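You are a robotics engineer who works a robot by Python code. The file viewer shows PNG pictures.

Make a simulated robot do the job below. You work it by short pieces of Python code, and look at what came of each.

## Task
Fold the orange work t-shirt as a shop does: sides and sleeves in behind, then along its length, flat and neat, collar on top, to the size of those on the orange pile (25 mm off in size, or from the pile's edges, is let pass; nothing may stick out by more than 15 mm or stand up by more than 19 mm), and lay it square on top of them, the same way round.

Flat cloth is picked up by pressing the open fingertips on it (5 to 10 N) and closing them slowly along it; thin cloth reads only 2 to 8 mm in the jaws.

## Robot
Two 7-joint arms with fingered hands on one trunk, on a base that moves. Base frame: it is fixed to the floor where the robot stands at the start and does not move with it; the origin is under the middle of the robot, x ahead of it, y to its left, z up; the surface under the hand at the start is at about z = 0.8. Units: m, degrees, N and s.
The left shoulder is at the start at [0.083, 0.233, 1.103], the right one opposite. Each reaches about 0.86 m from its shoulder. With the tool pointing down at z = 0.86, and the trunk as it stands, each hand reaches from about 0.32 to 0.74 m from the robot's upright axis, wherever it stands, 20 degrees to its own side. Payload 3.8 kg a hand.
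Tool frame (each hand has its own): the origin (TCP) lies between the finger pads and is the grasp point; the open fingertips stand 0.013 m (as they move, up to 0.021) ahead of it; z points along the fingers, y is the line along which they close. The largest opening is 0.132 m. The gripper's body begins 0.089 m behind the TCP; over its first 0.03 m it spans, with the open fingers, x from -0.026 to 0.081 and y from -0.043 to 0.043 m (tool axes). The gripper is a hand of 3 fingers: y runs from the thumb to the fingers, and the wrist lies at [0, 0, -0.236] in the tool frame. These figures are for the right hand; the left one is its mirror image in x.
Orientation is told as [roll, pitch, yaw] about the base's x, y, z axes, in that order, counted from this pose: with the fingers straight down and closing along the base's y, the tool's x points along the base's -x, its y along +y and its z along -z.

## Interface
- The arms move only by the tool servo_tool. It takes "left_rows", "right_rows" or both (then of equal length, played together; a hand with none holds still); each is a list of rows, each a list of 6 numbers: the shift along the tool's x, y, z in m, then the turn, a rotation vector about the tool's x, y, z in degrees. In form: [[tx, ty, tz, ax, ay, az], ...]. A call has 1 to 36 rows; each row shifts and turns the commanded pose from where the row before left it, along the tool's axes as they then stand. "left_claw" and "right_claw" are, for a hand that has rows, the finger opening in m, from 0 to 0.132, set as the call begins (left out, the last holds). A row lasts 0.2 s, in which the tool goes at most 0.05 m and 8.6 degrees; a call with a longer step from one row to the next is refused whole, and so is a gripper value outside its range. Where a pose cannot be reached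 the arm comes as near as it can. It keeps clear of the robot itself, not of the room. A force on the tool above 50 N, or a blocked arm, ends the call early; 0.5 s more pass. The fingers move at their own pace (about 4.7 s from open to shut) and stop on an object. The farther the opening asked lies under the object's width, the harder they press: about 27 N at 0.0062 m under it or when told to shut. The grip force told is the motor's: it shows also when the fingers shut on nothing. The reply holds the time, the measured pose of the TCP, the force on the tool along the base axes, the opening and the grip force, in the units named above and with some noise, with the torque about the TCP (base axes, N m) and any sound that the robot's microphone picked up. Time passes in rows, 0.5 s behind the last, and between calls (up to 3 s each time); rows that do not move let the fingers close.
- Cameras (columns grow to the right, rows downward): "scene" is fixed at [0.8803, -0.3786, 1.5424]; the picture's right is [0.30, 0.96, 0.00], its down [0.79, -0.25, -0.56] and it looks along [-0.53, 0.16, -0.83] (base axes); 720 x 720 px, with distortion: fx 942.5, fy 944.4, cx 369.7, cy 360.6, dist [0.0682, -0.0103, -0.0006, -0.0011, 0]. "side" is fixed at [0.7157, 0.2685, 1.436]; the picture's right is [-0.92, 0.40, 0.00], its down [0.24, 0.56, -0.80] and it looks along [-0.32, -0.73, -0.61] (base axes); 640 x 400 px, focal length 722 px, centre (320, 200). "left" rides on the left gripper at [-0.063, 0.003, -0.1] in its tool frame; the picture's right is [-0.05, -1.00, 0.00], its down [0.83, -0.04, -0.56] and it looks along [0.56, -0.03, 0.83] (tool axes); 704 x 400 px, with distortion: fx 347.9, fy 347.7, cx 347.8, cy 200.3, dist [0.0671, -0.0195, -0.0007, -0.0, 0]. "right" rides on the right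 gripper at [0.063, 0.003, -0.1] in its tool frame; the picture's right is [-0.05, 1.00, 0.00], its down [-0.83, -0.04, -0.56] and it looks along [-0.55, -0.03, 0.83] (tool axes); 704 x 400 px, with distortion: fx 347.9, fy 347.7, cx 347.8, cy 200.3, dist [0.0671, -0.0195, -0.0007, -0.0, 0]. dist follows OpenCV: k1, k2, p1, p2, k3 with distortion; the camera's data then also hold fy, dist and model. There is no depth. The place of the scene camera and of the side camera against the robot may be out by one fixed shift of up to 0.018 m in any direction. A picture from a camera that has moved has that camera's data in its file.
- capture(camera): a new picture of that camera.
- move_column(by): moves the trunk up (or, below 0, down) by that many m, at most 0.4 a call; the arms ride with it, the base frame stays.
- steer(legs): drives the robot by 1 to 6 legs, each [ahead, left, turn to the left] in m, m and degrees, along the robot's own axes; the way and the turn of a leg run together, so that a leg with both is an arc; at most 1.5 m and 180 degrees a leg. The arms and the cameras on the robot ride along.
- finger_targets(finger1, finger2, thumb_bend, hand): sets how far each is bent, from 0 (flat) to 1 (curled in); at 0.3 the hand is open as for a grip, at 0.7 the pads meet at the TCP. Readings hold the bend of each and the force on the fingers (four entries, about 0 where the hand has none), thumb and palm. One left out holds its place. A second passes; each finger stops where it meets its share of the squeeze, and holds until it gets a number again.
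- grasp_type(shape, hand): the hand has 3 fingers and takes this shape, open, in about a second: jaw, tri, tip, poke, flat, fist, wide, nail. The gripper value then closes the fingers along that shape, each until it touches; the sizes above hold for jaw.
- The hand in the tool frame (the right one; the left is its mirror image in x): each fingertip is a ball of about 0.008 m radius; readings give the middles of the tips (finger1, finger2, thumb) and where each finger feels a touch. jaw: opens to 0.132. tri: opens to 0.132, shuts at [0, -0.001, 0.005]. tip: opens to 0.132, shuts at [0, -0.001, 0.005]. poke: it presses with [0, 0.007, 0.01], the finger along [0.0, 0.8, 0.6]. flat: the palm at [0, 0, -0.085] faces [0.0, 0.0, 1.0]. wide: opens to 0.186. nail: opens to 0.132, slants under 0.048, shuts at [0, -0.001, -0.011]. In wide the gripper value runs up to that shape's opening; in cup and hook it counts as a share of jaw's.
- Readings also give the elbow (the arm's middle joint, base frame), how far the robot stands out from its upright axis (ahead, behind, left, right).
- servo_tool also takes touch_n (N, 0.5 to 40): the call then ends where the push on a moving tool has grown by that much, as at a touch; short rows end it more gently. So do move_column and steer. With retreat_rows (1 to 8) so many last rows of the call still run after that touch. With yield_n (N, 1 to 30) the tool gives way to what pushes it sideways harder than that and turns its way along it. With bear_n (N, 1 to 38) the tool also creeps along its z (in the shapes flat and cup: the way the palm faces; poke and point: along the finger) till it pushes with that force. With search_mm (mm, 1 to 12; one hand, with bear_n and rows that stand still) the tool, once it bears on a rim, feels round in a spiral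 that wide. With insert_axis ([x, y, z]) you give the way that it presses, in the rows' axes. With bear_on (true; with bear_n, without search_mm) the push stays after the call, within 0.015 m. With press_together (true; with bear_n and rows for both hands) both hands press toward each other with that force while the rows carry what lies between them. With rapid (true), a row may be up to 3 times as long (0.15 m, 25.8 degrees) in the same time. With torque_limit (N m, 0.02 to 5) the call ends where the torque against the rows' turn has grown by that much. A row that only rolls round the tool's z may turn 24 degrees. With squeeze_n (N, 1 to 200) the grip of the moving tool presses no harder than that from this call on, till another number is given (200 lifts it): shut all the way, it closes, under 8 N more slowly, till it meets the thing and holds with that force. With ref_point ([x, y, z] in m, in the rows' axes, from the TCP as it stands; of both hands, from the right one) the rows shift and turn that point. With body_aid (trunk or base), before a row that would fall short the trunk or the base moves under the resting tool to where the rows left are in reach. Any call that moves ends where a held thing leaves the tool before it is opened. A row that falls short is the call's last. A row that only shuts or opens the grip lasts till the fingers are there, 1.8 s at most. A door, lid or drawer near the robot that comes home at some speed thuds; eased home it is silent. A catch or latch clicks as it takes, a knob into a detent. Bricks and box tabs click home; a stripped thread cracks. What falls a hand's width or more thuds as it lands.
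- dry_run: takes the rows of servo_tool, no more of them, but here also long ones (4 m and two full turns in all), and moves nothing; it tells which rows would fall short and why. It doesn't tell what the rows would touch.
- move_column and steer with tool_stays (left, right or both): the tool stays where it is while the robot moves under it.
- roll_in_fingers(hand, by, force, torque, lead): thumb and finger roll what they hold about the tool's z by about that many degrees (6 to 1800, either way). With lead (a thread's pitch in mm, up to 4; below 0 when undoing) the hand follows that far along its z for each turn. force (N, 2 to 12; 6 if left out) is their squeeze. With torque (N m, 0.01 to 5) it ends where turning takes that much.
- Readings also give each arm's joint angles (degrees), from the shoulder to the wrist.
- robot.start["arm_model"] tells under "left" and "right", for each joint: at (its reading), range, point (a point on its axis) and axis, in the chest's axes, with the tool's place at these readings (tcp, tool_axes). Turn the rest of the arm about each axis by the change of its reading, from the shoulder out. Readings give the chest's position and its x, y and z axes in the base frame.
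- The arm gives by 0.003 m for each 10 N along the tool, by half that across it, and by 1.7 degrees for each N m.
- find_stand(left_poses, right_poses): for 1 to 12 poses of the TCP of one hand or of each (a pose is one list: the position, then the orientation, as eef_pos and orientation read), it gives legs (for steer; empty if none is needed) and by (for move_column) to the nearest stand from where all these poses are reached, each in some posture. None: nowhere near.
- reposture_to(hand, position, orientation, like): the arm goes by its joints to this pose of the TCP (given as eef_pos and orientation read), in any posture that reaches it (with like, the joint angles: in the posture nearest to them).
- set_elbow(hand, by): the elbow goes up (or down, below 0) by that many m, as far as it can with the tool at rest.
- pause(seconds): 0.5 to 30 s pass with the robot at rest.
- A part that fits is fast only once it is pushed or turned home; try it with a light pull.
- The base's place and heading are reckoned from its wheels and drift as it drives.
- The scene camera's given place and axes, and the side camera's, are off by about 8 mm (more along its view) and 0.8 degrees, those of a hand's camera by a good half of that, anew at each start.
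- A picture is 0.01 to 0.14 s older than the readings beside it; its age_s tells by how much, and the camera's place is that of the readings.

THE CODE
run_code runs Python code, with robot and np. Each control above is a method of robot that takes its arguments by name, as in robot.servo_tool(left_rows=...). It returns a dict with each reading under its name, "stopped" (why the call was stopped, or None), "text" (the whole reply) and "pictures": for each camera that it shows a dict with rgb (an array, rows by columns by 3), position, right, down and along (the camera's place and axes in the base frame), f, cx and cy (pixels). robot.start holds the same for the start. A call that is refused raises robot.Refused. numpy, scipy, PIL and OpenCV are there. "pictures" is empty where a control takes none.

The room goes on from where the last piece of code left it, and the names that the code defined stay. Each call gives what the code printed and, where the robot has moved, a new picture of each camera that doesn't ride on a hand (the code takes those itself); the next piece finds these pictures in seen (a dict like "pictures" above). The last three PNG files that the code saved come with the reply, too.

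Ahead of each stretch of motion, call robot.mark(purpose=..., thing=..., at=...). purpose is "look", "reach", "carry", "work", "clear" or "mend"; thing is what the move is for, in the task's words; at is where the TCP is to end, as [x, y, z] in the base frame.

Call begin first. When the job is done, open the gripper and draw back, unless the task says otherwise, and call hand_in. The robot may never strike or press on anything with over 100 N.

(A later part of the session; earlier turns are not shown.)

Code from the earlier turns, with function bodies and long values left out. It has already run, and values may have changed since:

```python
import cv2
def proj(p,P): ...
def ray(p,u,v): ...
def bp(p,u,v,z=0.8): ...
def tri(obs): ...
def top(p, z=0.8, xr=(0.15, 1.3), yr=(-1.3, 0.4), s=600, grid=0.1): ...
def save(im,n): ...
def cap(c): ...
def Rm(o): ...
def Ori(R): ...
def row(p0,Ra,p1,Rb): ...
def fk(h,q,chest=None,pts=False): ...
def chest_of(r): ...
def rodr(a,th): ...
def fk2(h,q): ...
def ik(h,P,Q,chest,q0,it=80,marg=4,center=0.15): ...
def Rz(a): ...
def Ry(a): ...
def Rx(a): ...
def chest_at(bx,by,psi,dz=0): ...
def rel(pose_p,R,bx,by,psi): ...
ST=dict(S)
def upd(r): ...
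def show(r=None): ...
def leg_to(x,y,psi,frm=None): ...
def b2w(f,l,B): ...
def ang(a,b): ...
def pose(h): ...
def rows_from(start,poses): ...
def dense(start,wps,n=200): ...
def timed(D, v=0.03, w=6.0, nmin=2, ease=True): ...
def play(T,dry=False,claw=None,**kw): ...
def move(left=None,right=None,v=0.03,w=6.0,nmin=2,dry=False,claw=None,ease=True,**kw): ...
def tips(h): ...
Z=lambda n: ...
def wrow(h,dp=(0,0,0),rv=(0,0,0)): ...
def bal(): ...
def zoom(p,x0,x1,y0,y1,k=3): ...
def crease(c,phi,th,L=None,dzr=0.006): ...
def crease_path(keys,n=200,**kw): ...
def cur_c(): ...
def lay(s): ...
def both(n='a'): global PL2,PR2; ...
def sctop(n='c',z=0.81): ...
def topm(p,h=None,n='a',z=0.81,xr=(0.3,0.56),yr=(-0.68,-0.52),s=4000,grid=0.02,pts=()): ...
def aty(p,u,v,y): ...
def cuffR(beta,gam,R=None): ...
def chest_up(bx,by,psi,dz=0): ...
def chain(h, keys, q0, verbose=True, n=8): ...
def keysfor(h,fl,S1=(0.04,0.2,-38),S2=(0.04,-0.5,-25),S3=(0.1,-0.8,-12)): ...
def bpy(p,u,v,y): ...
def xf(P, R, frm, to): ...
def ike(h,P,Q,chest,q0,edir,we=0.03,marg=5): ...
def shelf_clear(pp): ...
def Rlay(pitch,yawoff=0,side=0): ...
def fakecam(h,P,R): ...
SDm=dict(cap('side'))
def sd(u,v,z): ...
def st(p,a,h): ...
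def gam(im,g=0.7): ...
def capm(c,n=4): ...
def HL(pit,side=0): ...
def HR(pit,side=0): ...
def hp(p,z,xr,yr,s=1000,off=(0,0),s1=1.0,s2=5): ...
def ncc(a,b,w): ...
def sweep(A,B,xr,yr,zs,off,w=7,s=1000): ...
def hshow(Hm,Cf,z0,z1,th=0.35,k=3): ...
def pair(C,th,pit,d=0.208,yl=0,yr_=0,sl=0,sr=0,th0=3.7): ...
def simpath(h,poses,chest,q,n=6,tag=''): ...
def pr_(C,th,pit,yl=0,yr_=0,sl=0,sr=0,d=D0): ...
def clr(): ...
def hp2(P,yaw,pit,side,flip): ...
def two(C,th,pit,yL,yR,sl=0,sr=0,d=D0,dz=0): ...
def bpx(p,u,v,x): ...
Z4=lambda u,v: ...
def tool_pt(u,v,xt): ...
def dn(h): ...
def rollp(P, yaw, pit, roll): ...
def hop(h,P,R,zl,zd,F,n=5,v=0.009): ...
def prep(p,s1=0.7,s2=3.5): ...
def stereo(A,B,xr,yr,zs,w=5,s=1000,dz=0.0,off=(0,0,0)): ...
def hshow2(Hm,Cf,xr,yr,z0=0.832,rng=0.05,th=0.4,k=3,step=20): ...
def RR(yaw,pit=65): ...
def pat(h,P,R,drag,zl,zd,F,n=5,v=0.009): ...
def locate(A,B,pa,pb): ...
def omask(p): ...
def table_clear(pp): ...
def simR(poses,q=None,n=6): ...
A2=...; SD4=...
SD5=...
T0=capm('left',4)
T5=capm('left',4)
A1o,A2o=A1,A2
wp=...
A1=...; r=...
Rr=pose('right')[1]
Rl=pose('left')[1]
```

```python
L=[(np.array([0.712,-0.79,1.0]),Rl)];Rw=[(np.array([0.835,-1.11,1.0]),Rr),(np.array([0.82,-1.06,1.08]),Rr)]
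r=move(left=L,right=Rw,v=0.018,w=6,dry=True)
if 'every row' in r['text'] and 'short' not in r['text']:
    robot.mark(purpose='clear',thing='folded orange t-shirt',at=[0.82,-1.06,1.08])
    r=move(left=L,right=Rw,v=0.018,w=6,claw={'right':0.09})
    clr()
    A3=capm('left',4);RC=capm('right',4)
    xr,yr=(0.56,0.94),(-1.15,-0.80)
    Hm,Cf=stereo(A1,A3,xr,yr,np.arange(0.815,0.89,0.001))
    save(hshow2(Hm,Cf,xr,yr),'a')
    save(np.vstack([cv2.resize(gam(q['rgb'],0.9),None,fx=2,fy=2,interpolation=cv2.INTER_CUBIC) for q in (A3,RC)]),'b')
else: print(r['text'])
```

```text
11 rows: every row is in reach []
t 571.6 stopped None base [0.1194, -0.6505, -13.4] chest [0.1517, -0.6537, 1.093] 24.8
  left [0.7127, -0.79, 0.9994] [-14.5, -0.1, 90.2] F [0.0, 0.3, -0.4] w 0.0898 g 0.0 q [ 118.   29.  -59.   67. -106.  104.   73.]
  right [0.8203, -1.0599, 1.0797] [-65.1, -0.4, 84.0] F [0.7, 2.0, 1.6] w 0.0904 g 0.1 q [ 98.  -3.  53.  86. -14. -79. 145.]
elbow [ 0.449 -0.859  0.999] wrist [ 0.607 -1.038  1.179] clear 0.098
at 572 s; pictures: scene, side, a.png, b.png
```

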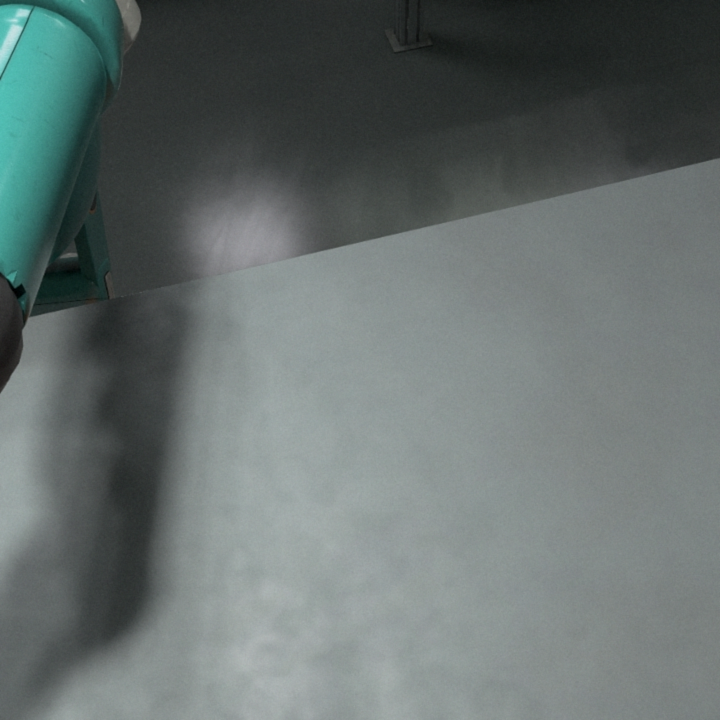

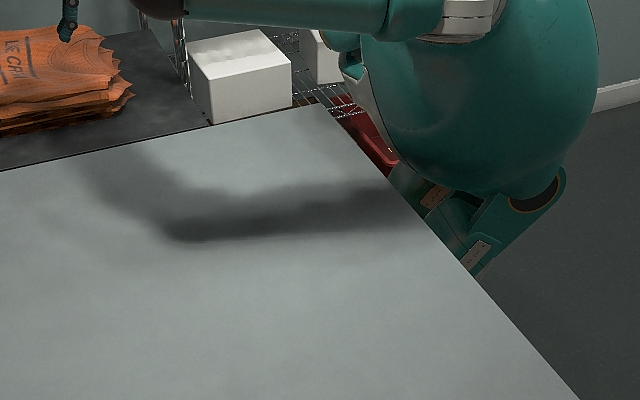

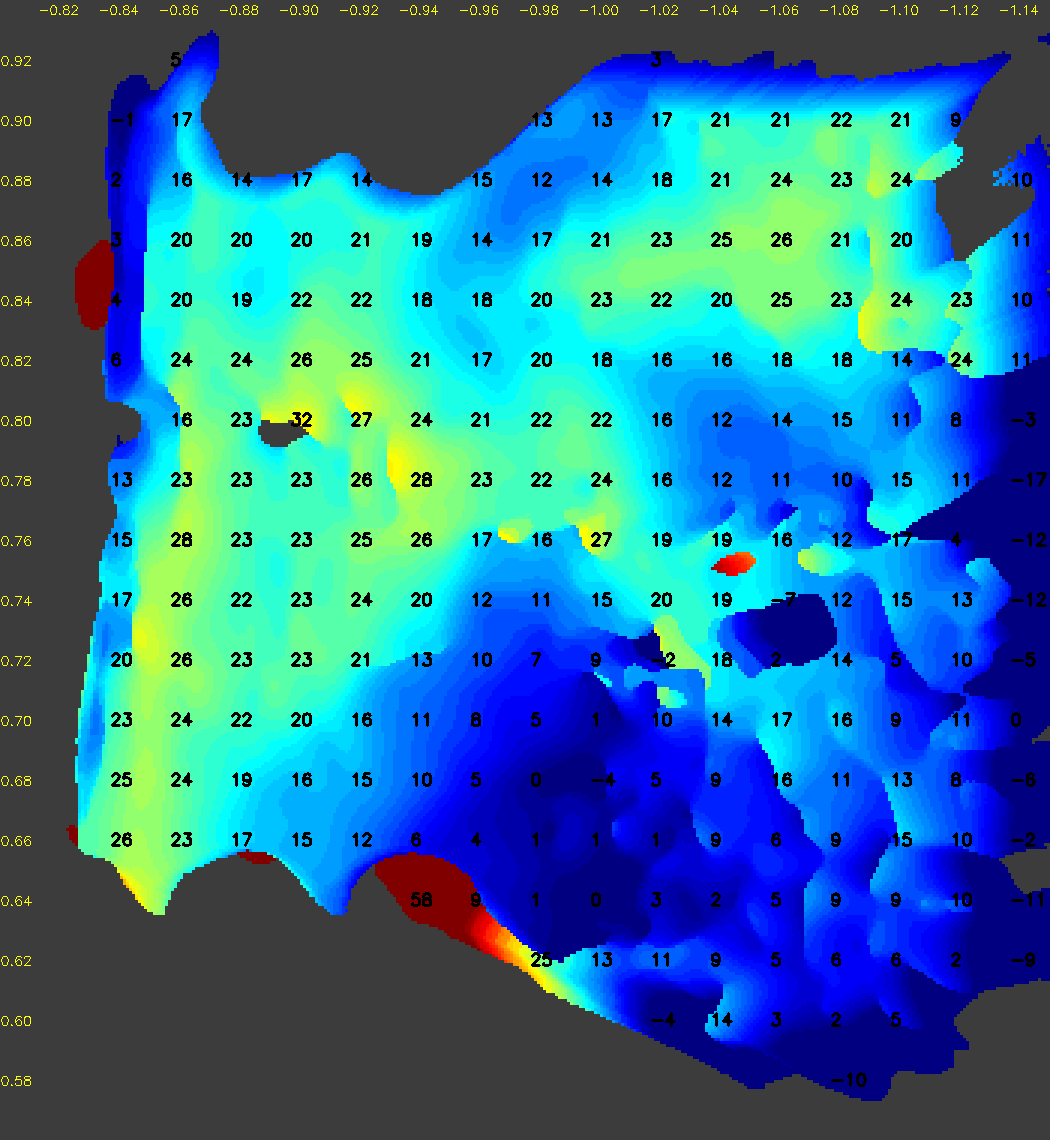

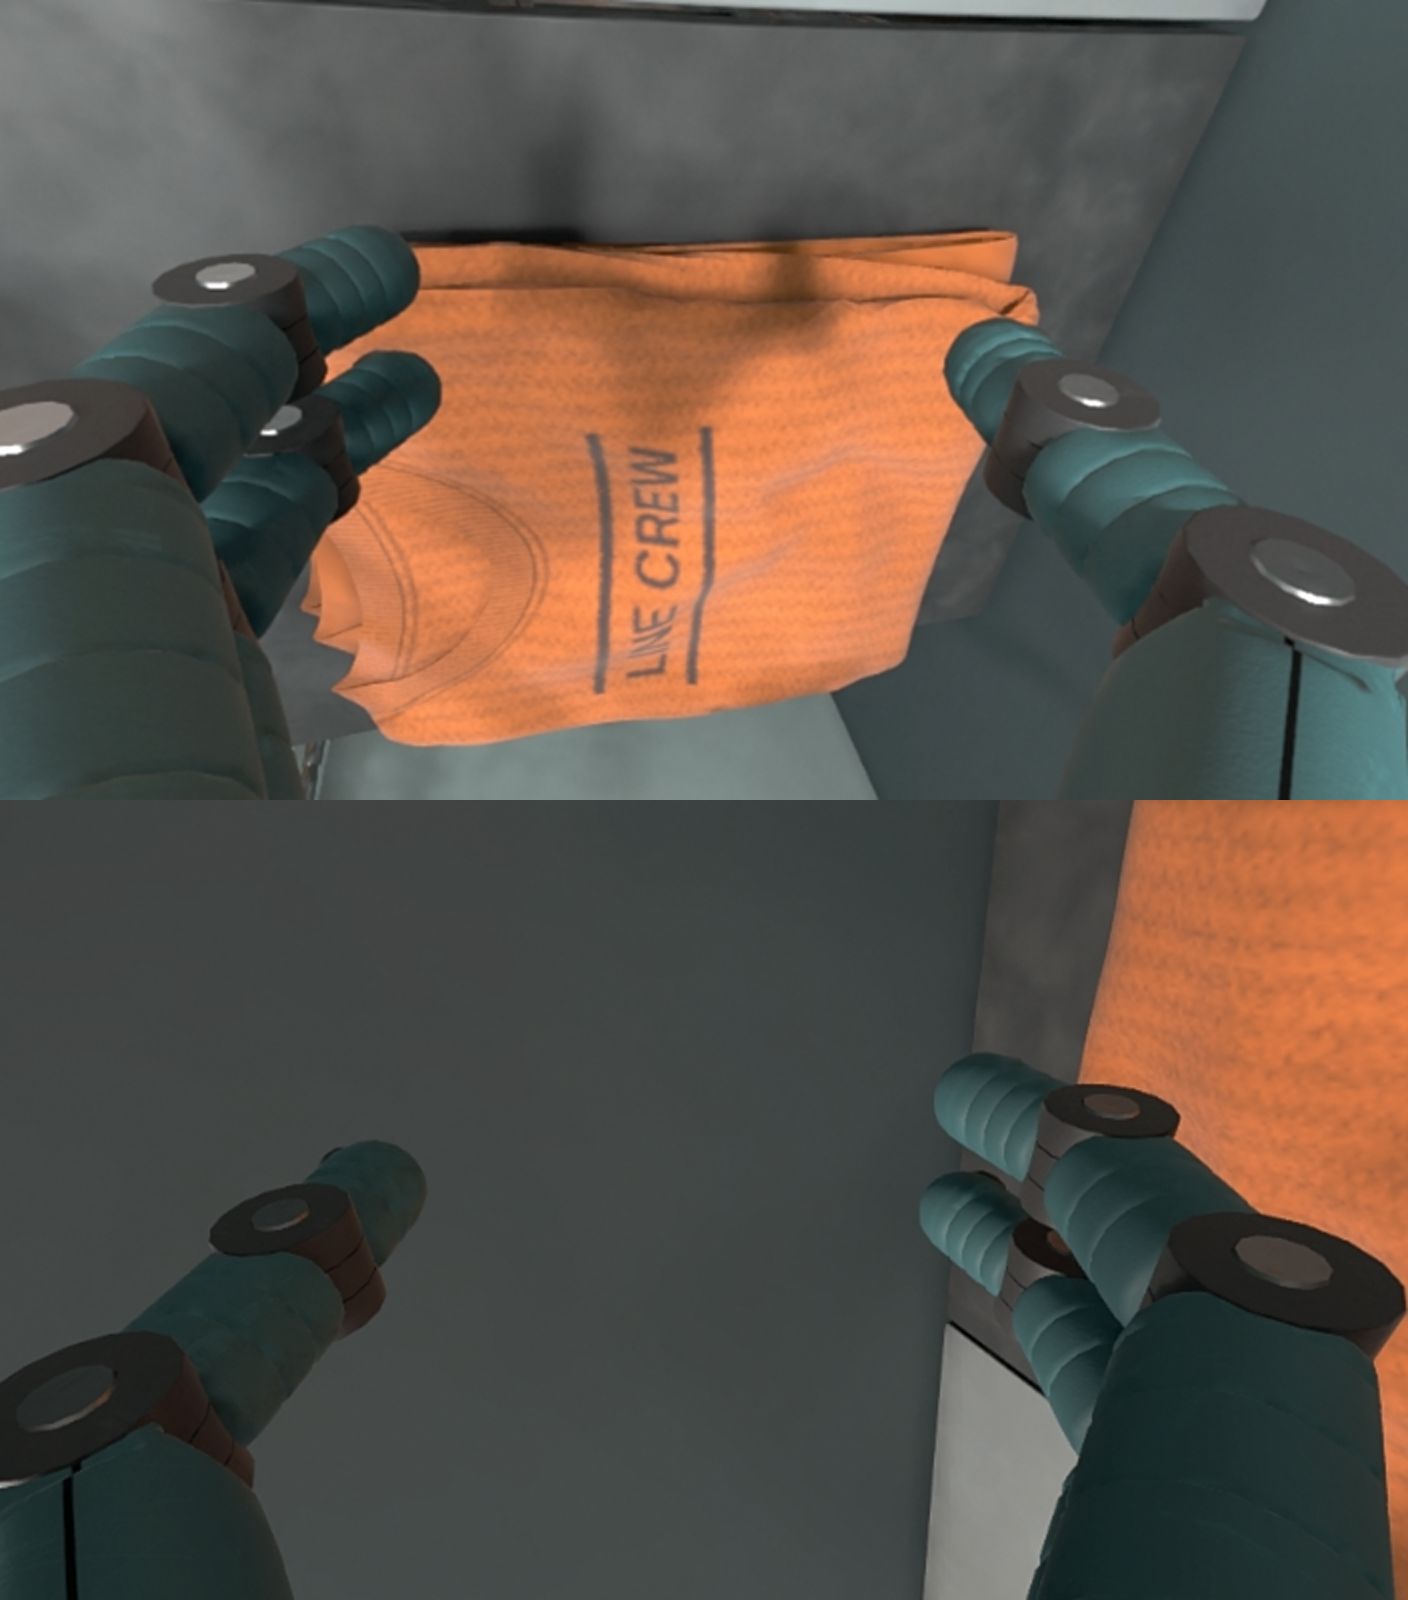

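```python
S6=capm('side',6)
save(np.vstack([gam(zoom(SDm,0,160,15,145,6)),gam(zoom(S6,0,160,15,145,6))]),'a')
xr2,yr2=(0.57,0.77),(-0.95,-0.80)
H1,C1=stereo(A1,T5,xr2,yr2,np.arange(0.815,0.89,0.001))
H2,C2=stereo(A1o,T0,xr2,yr2,np.arange(0.815,0.89,0.001))
save(np.hstack([hshow2(H1,C1,xr2,yr2,k=4,th=0.3),hshow2(H2,C2,xr2,yr2,k=4,th=0.3)]),'b')
save(np.hstack([gam(zoom(A1,70,200,20,160,6),0.9),gam(zoom(T5,300,430,220,360,6),0.9)]),'c')
```

```text
at 572 s; pictures: a.png, b.png, c.png
```

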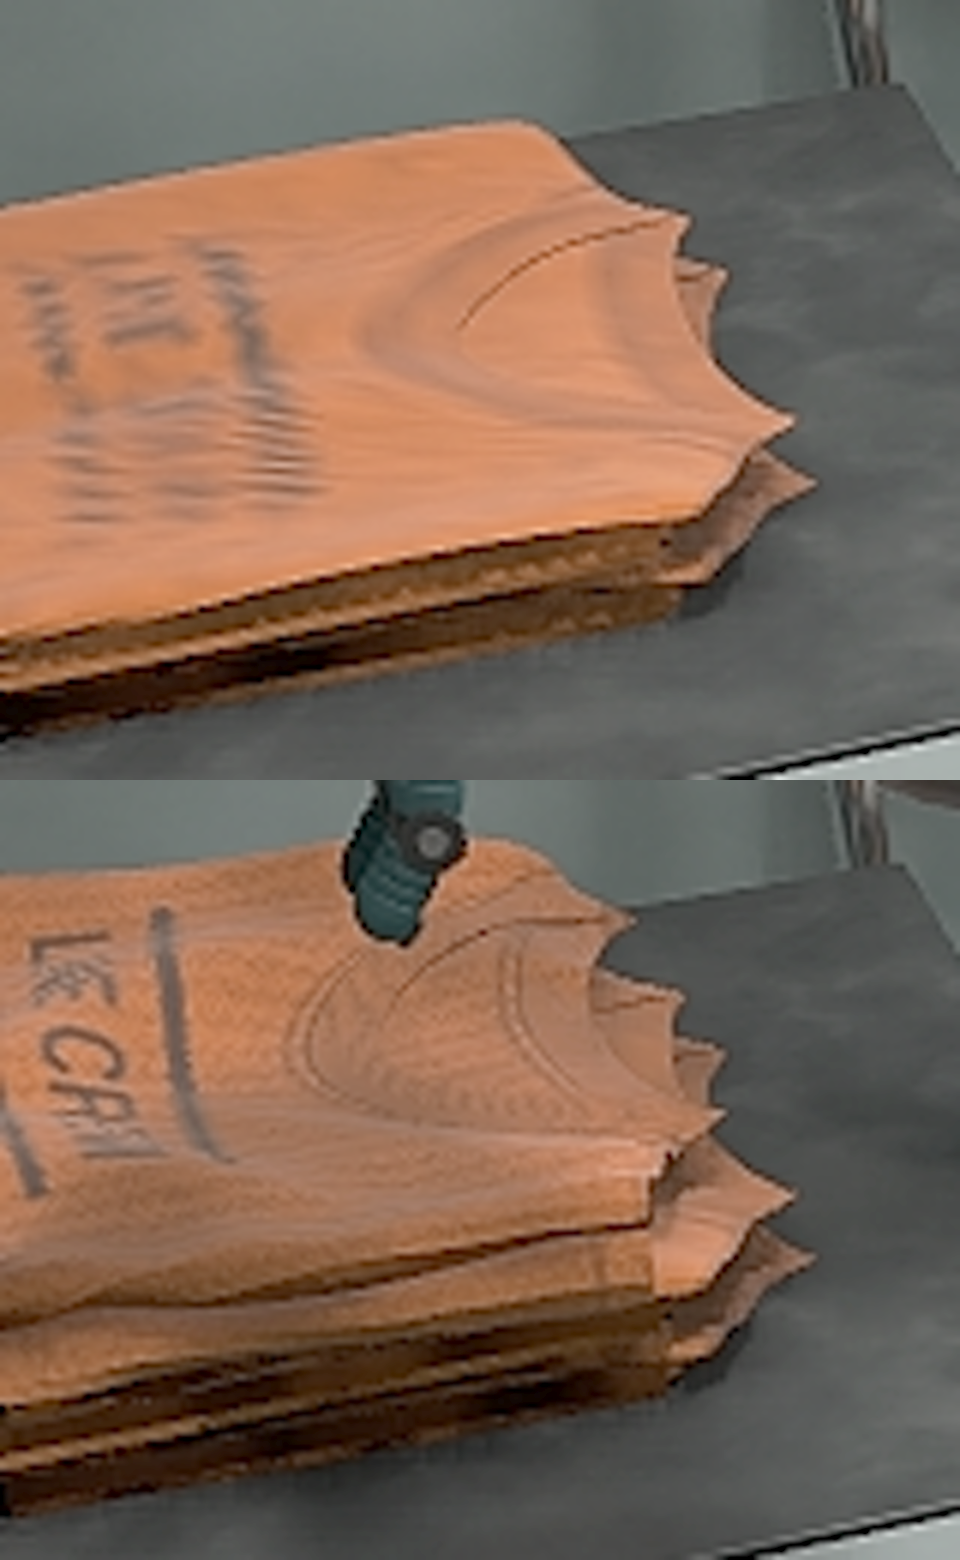

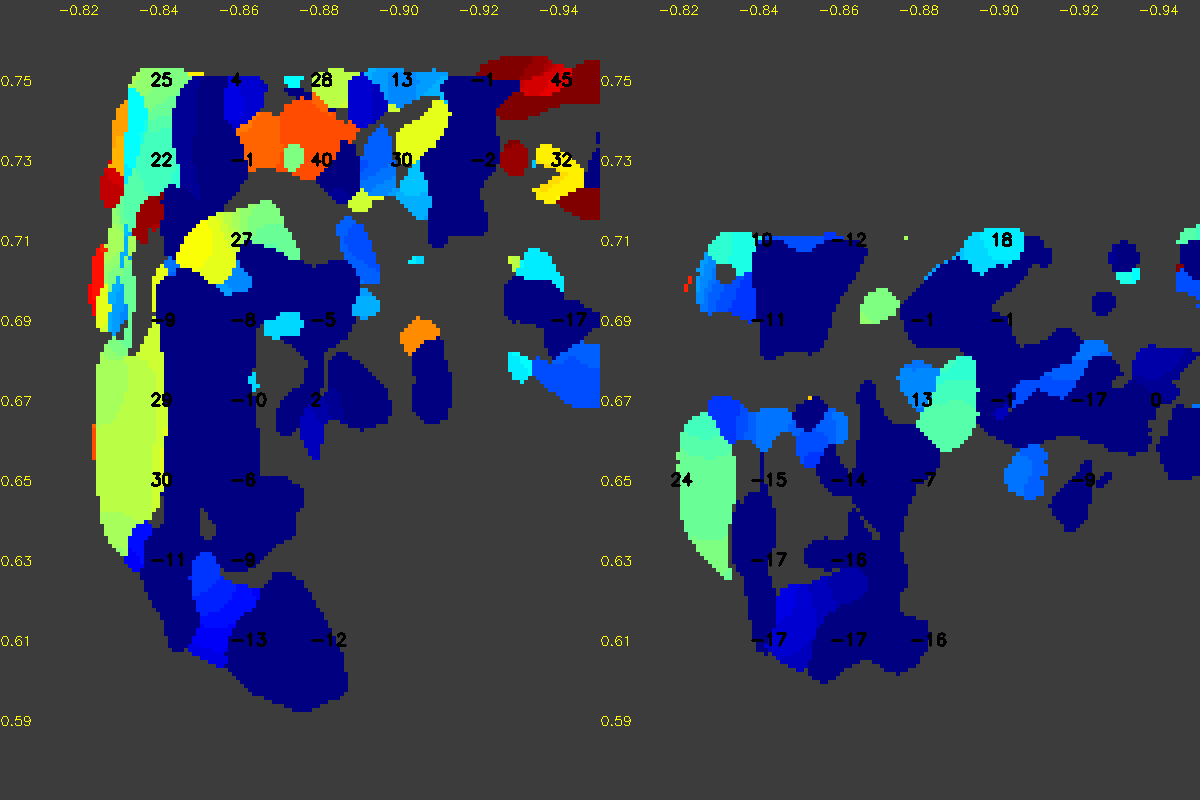

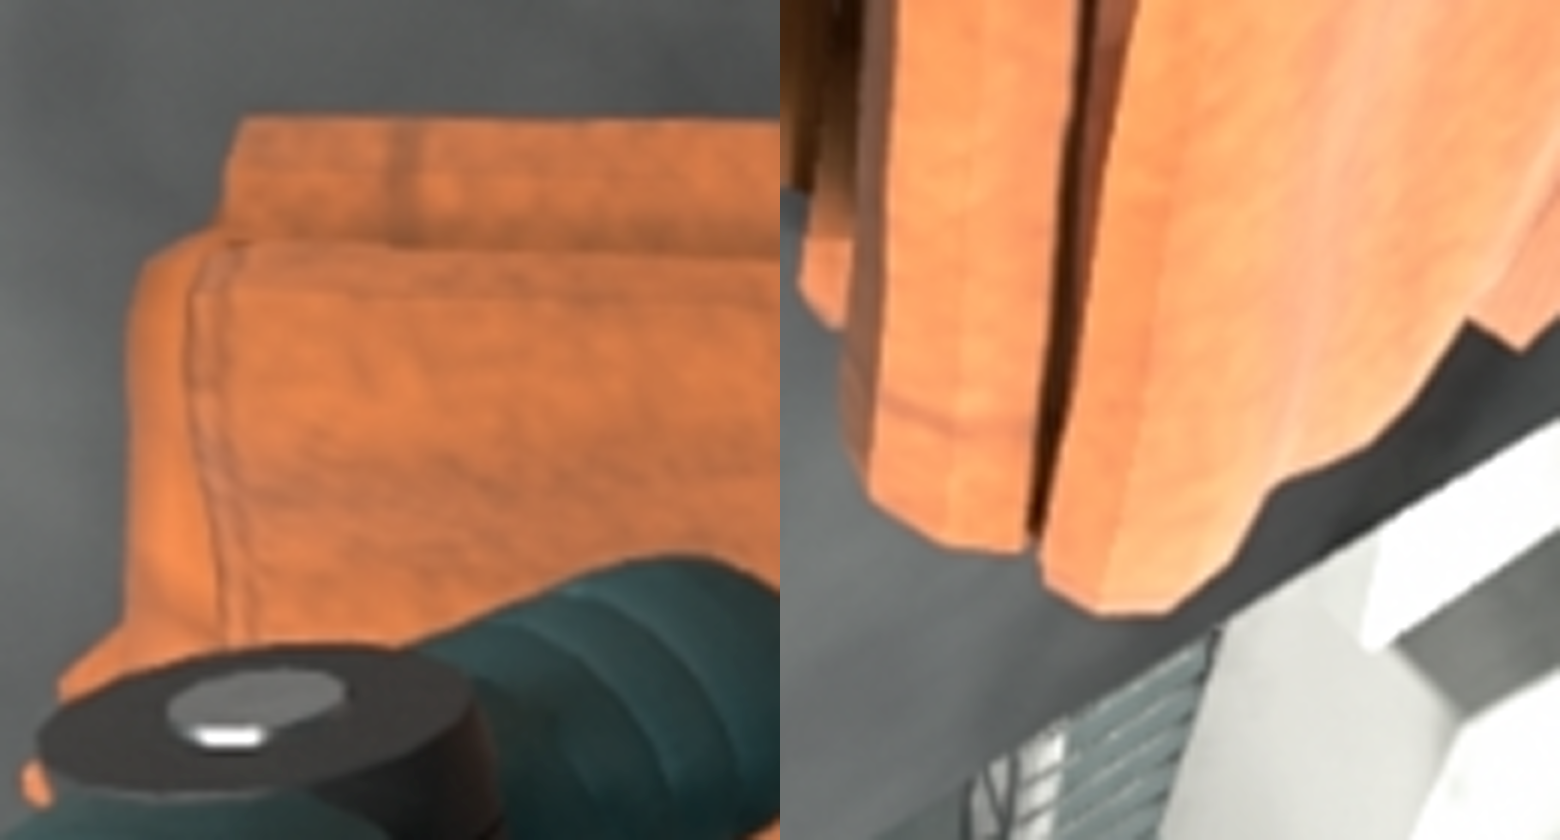

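```python
def t2(a,b): 
    P,e=tri([a,b]);return P.round(4),np.round(e[0],4)
print('crest now',t2((A1,70+200/6,20+293/6),(T5,300+323/6,220+610/6)))
print('edge now',t2((A1,70+215/6,20+243/6),(T5,300+262/6,220+560/6)))
print('hem corner now',t2((A1,70+243/6,20+118/6),(T5,300+90/6,220+495/6)))
print('hem stitch',t2((A1,70+402/6,20+172/6),(T5,300+172/6,220+428/6)))
print('pile corner',t2((A1,70+145/6,20+262/6),(T5,300+22/6,220+290/6)))
save(np.hstack([gam(zoom(A1o,70,200,10,150,6),0.9),gam(zoom(T0,300,430,160,300,6),0.9)]),'a')
save(np.vstack([gam(zoom(SDm,60,150,60,125,12)),gam(zoom(S6,60,150,60,125,12))]),'b')
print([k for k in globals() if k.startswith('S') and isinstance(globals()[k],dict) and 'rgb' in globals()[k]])
```

```text
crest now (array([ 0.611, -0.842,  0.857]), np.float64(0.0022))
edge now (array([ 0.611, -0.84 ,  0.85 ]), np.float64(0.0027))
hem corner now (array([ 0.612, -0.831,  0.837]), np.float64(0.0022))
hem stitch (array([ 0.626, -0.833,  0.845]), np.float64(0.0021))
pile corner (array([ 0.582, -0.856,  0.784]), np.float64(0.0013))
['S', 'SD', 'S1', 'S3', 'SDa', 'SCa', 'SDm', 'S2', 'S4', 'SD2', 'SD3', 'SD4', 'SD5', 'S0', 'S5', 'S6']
at 572 s; pictures: a.png, b.png
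```

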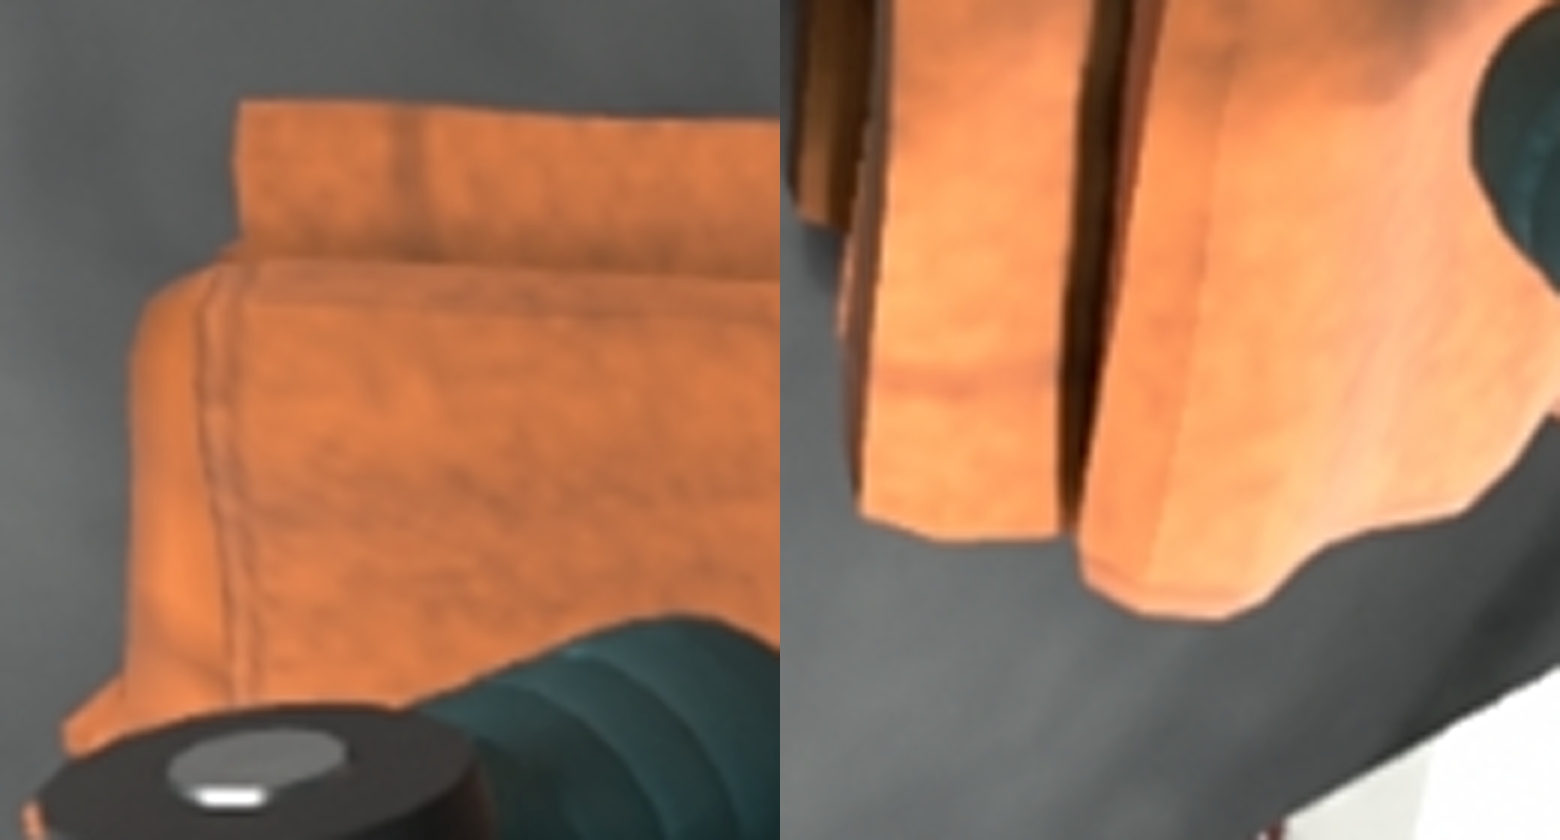

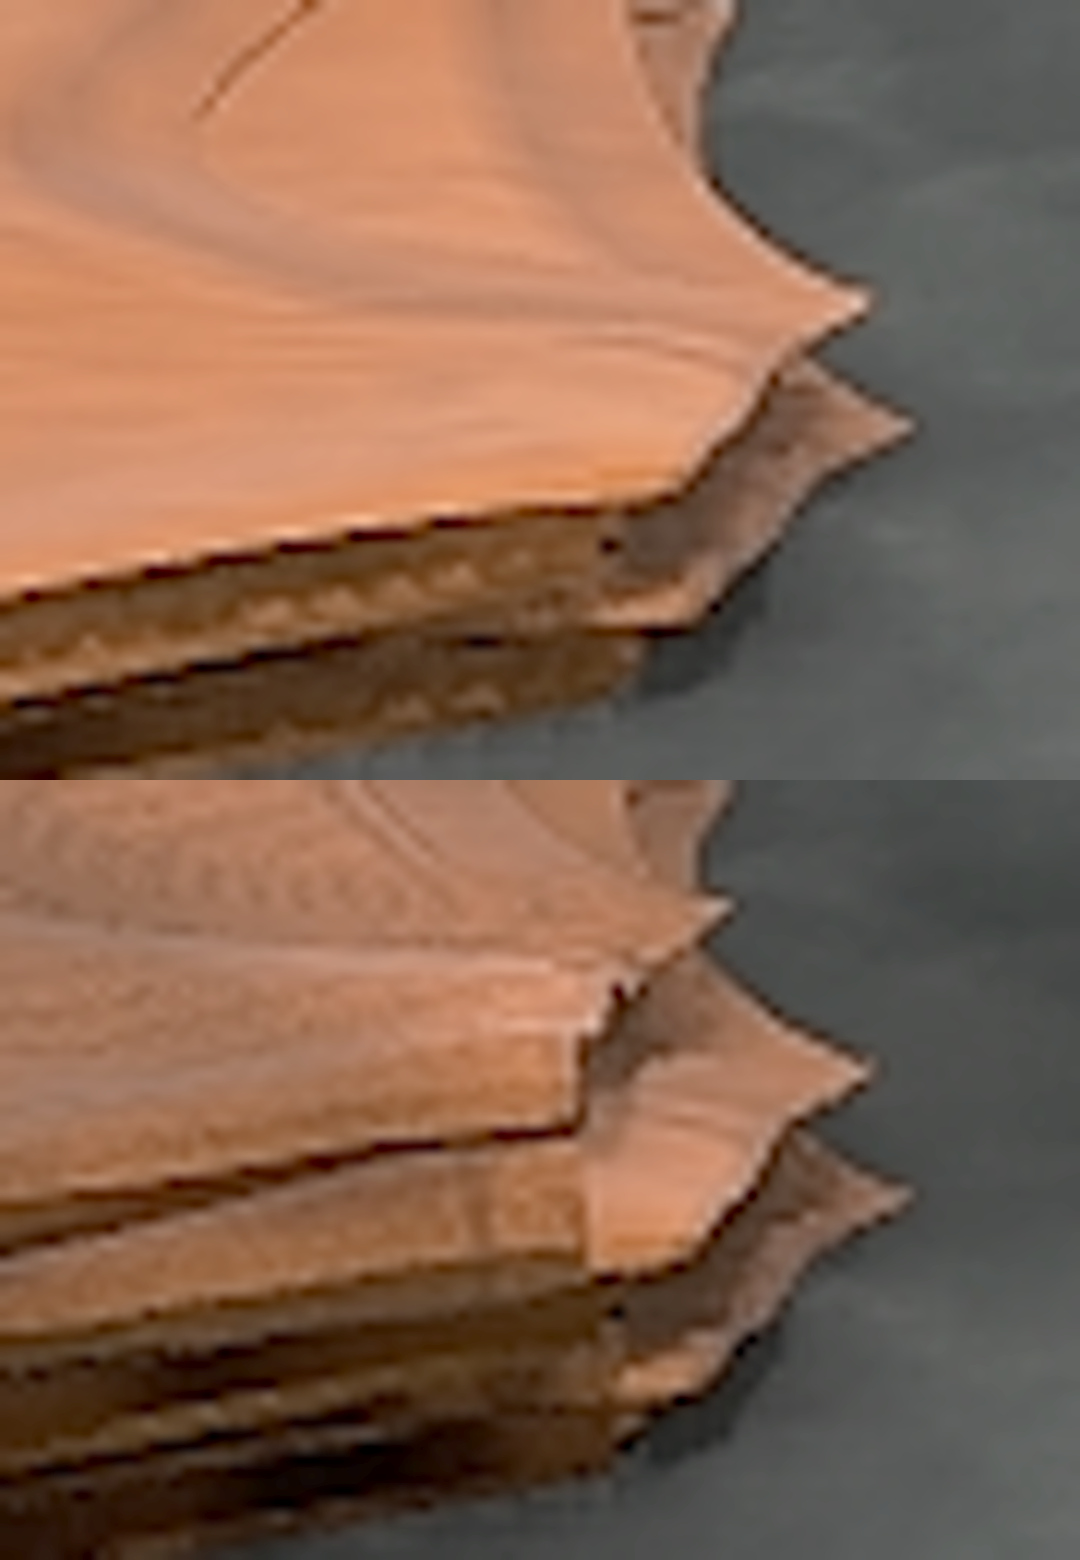

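```python
Pref=bp(A1,70+145/6,20+262/6,0.829);q=proj(S6,Pref);off=np.array([60+690/12,60+485/12])-q;print(Pref,q,off)
# pile foot corner seen in T0 and side
Pf=bp(T0,300+22/6,160+218/6,0.801);print('foot',Pf,(proj(S6,Pf)+off-60)*12,'seen (610,690)')
for nm,(u,v) in {'edge':(215,243),'crest1':(200,293),'crest2':(186,365),'c3':(195,450),'hem':(243,118)}.items():
    print(nm,[(z,tuple(np.round((proj(S6,bp(A1,70+u/6,20+v/6,z))+off-60)*12).astype(int).tolist())) for z in (0.84,0.85,0.86,0.87)])
print('crest2 now',t2((A1,70+186/6,20+365/6),(T5,300+388/6,220+612/6)))
print('crest1 before',t2((A1o,70+205/6,10+310/6),(T0,300+360/6,160+612/6)))
print('crest2 before',t2((A1o,70+200/6,10+385/6),(T0,300+445/6,160+618/6)))
save(np.vstack([gam(zoom(q_,60,150,60,125,8)) for q_ in (SD4,SD5,S6)]),'b')
```

```text
[ 0.596 -0.844  0.829] [119.984 102.666] [-2.484 -2.249]
foot [ 0.618 -0.841  0.801] [576.974 697.467] seen (610,690)
edge [(0.84, (610, 445)), (0.85, (577, 393)), (0.86, (544, 340)), (0.87, (510, 287))]
crest1 [(0.84, (622, 426)), (0.85, (589, 375)), (0.86, (556, 323)), (0.87, (521, 271))]
crest2 [(0.84, (636, 399)), (0.85, (603, 349)), (0.86, (569, 299)), (0.87, (534, 247))]
c3 [(0.84, (637, 370)), (0.85, (604, 321)), (0.86, (570, 272)), (0.87, (536, 221))]
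hem [(0.84, (584, 490)), (0.85, (552, 436)), (0.86, (519, 382)), (0.87, (486, 326))]
crest2 now (array([ 0.608, -0.848,  0.859]), np.float64(0.0022))
crest1 before (array([ 0.612, -0.838,  0.855]), np.float64(0.002))
crest2 before (array([ 0.61 , -0.844,  0.858]), np.float64(0.0022))
at 572 s; pictures: b.png
```

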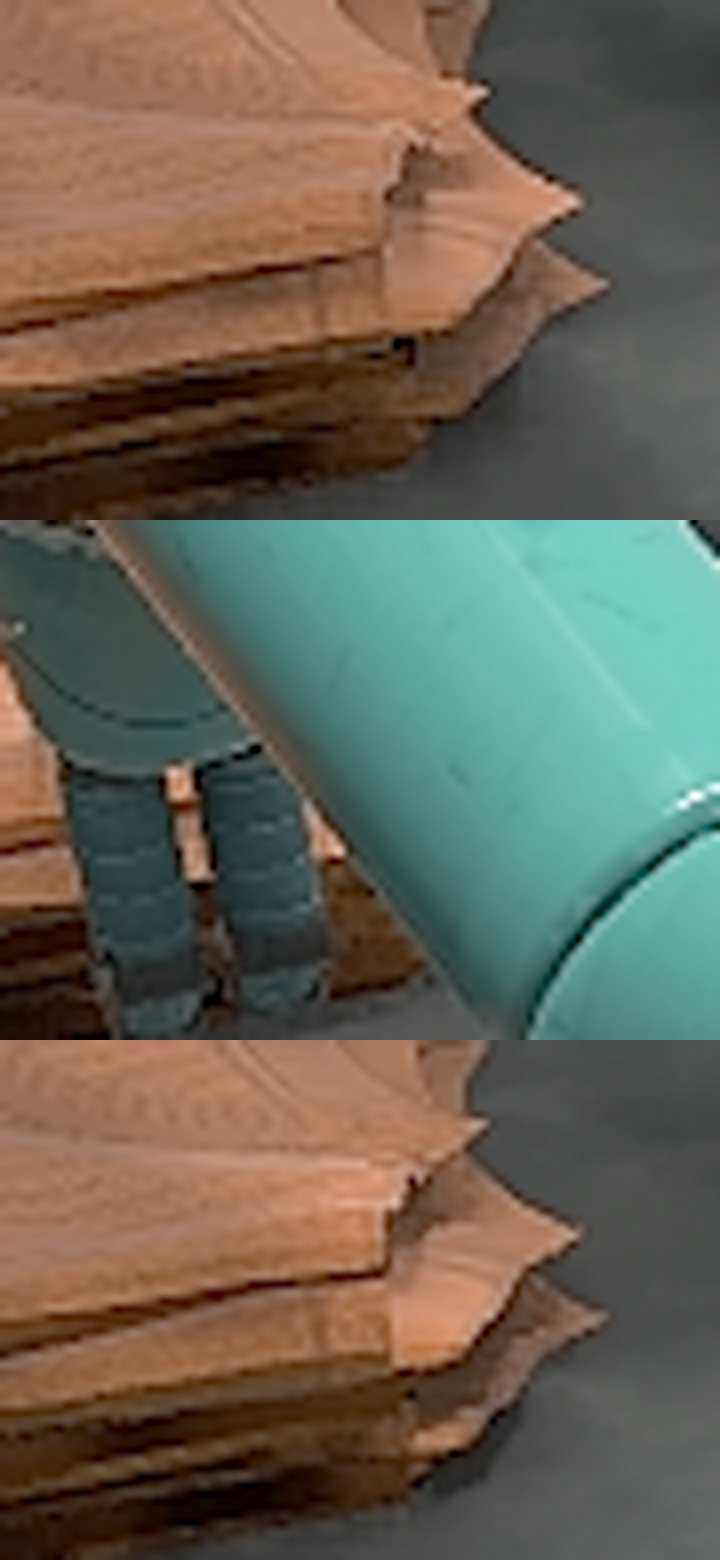

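```python
Ho,Co=stereo(A1o,A2o,xr,yr,np.arange(0.815,0.89,0.001))
save(hshow2(Ho,Co,xr,yr),'a')
save(np.hstack([gam(zoom(A1o,70,200,10,150,6),0.9),gam(zoom(A2o,0,130,10,150,6),0.9)]),'b')
```

```text
at 572 s; pictures: a.png, b.png
```

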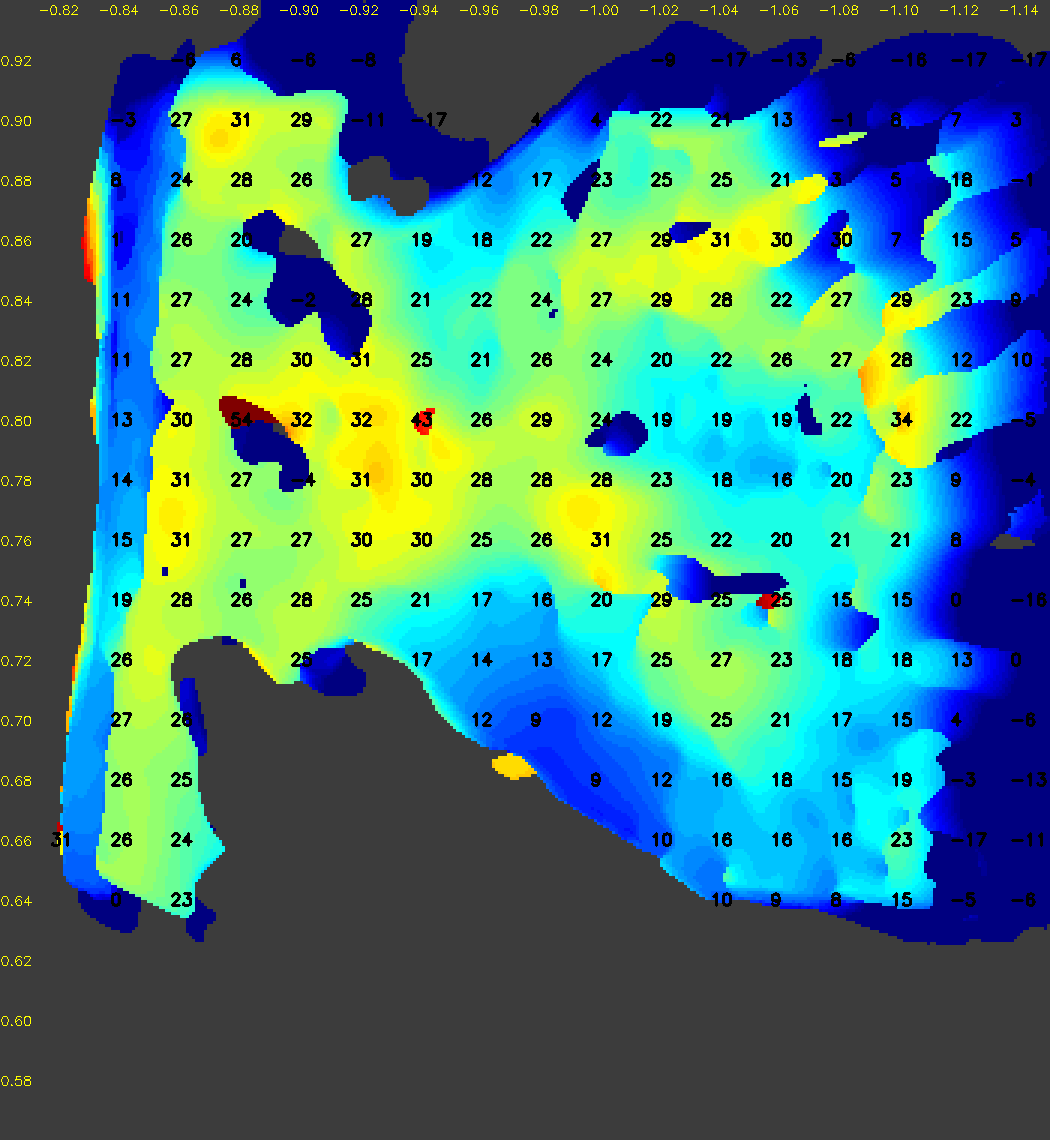

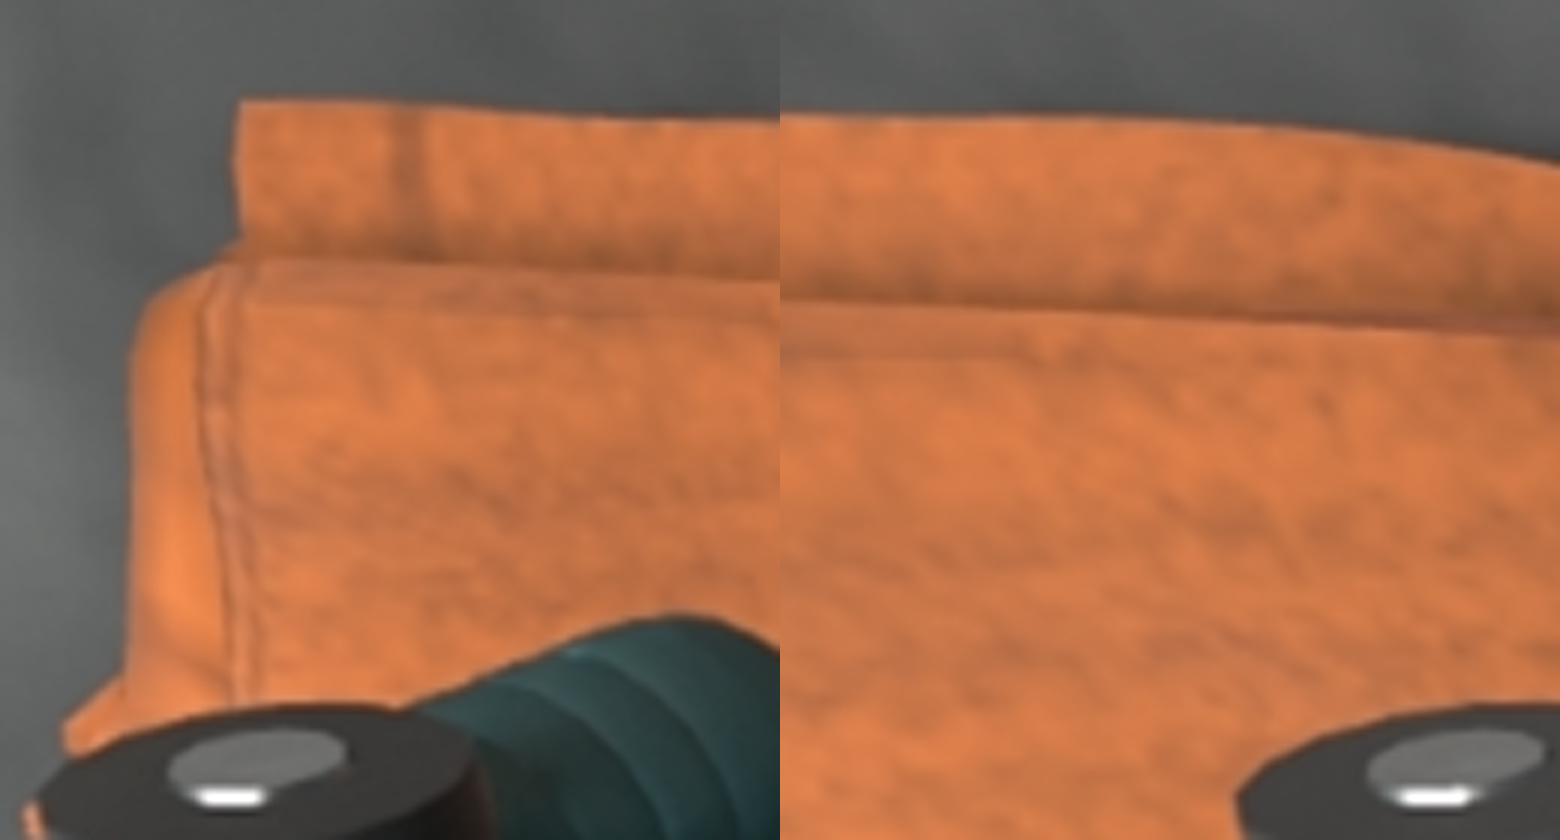

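```python
L=[hp2([0.70,-0.72,1.06],88,14,0,False)]
r=move(left=L,v=0.018,w=6,dry=True)
if 'every row' in r['text']:
    robot.mark(purpose='clear',thing='folded orange t-shirt',at=[0.70,-0.72,1.06])
    r=move(left=L,v=0.018,w=6)
    F=capm('left',4);SF=capm('side',6)
    save(cv2.resize(gam(F['rgb'],0.9),None,fx=2,fy=2,interpolation=cv2.INTER_CUBIC),'a')
    save(np.vstack([gam(zoom(SDm,0,160,10,145,6)),gam(zoom(SF,0,160,10,145,6))]),'b')
else: print(r['text'])
```

```text
8 rows: every row is in reach []
t 573.8 stopped None base [0.1194, -0.6505, -13.4] chest [0.1526, -0.6538, 1.0905] 25.1
  left [0.7005, -0.7201, 1.0604] [-14.0, -0.3, 88.4] F [0.0, -0.1, -0.3] w 0.0898 g 0.1 q [127.  45. -68.  78. -90. 102.  74.]
  right [0.8206, -1.06, 1.0801] [-65.1, -0.4, 84.0] F [0.4, 1.9, 1.7] w 0.0904 g 0.0 q [ 99.  -3.  53.  86. -14. -80. 145.]
at 574 s; pictures: scene, side, a.png, b.png
```

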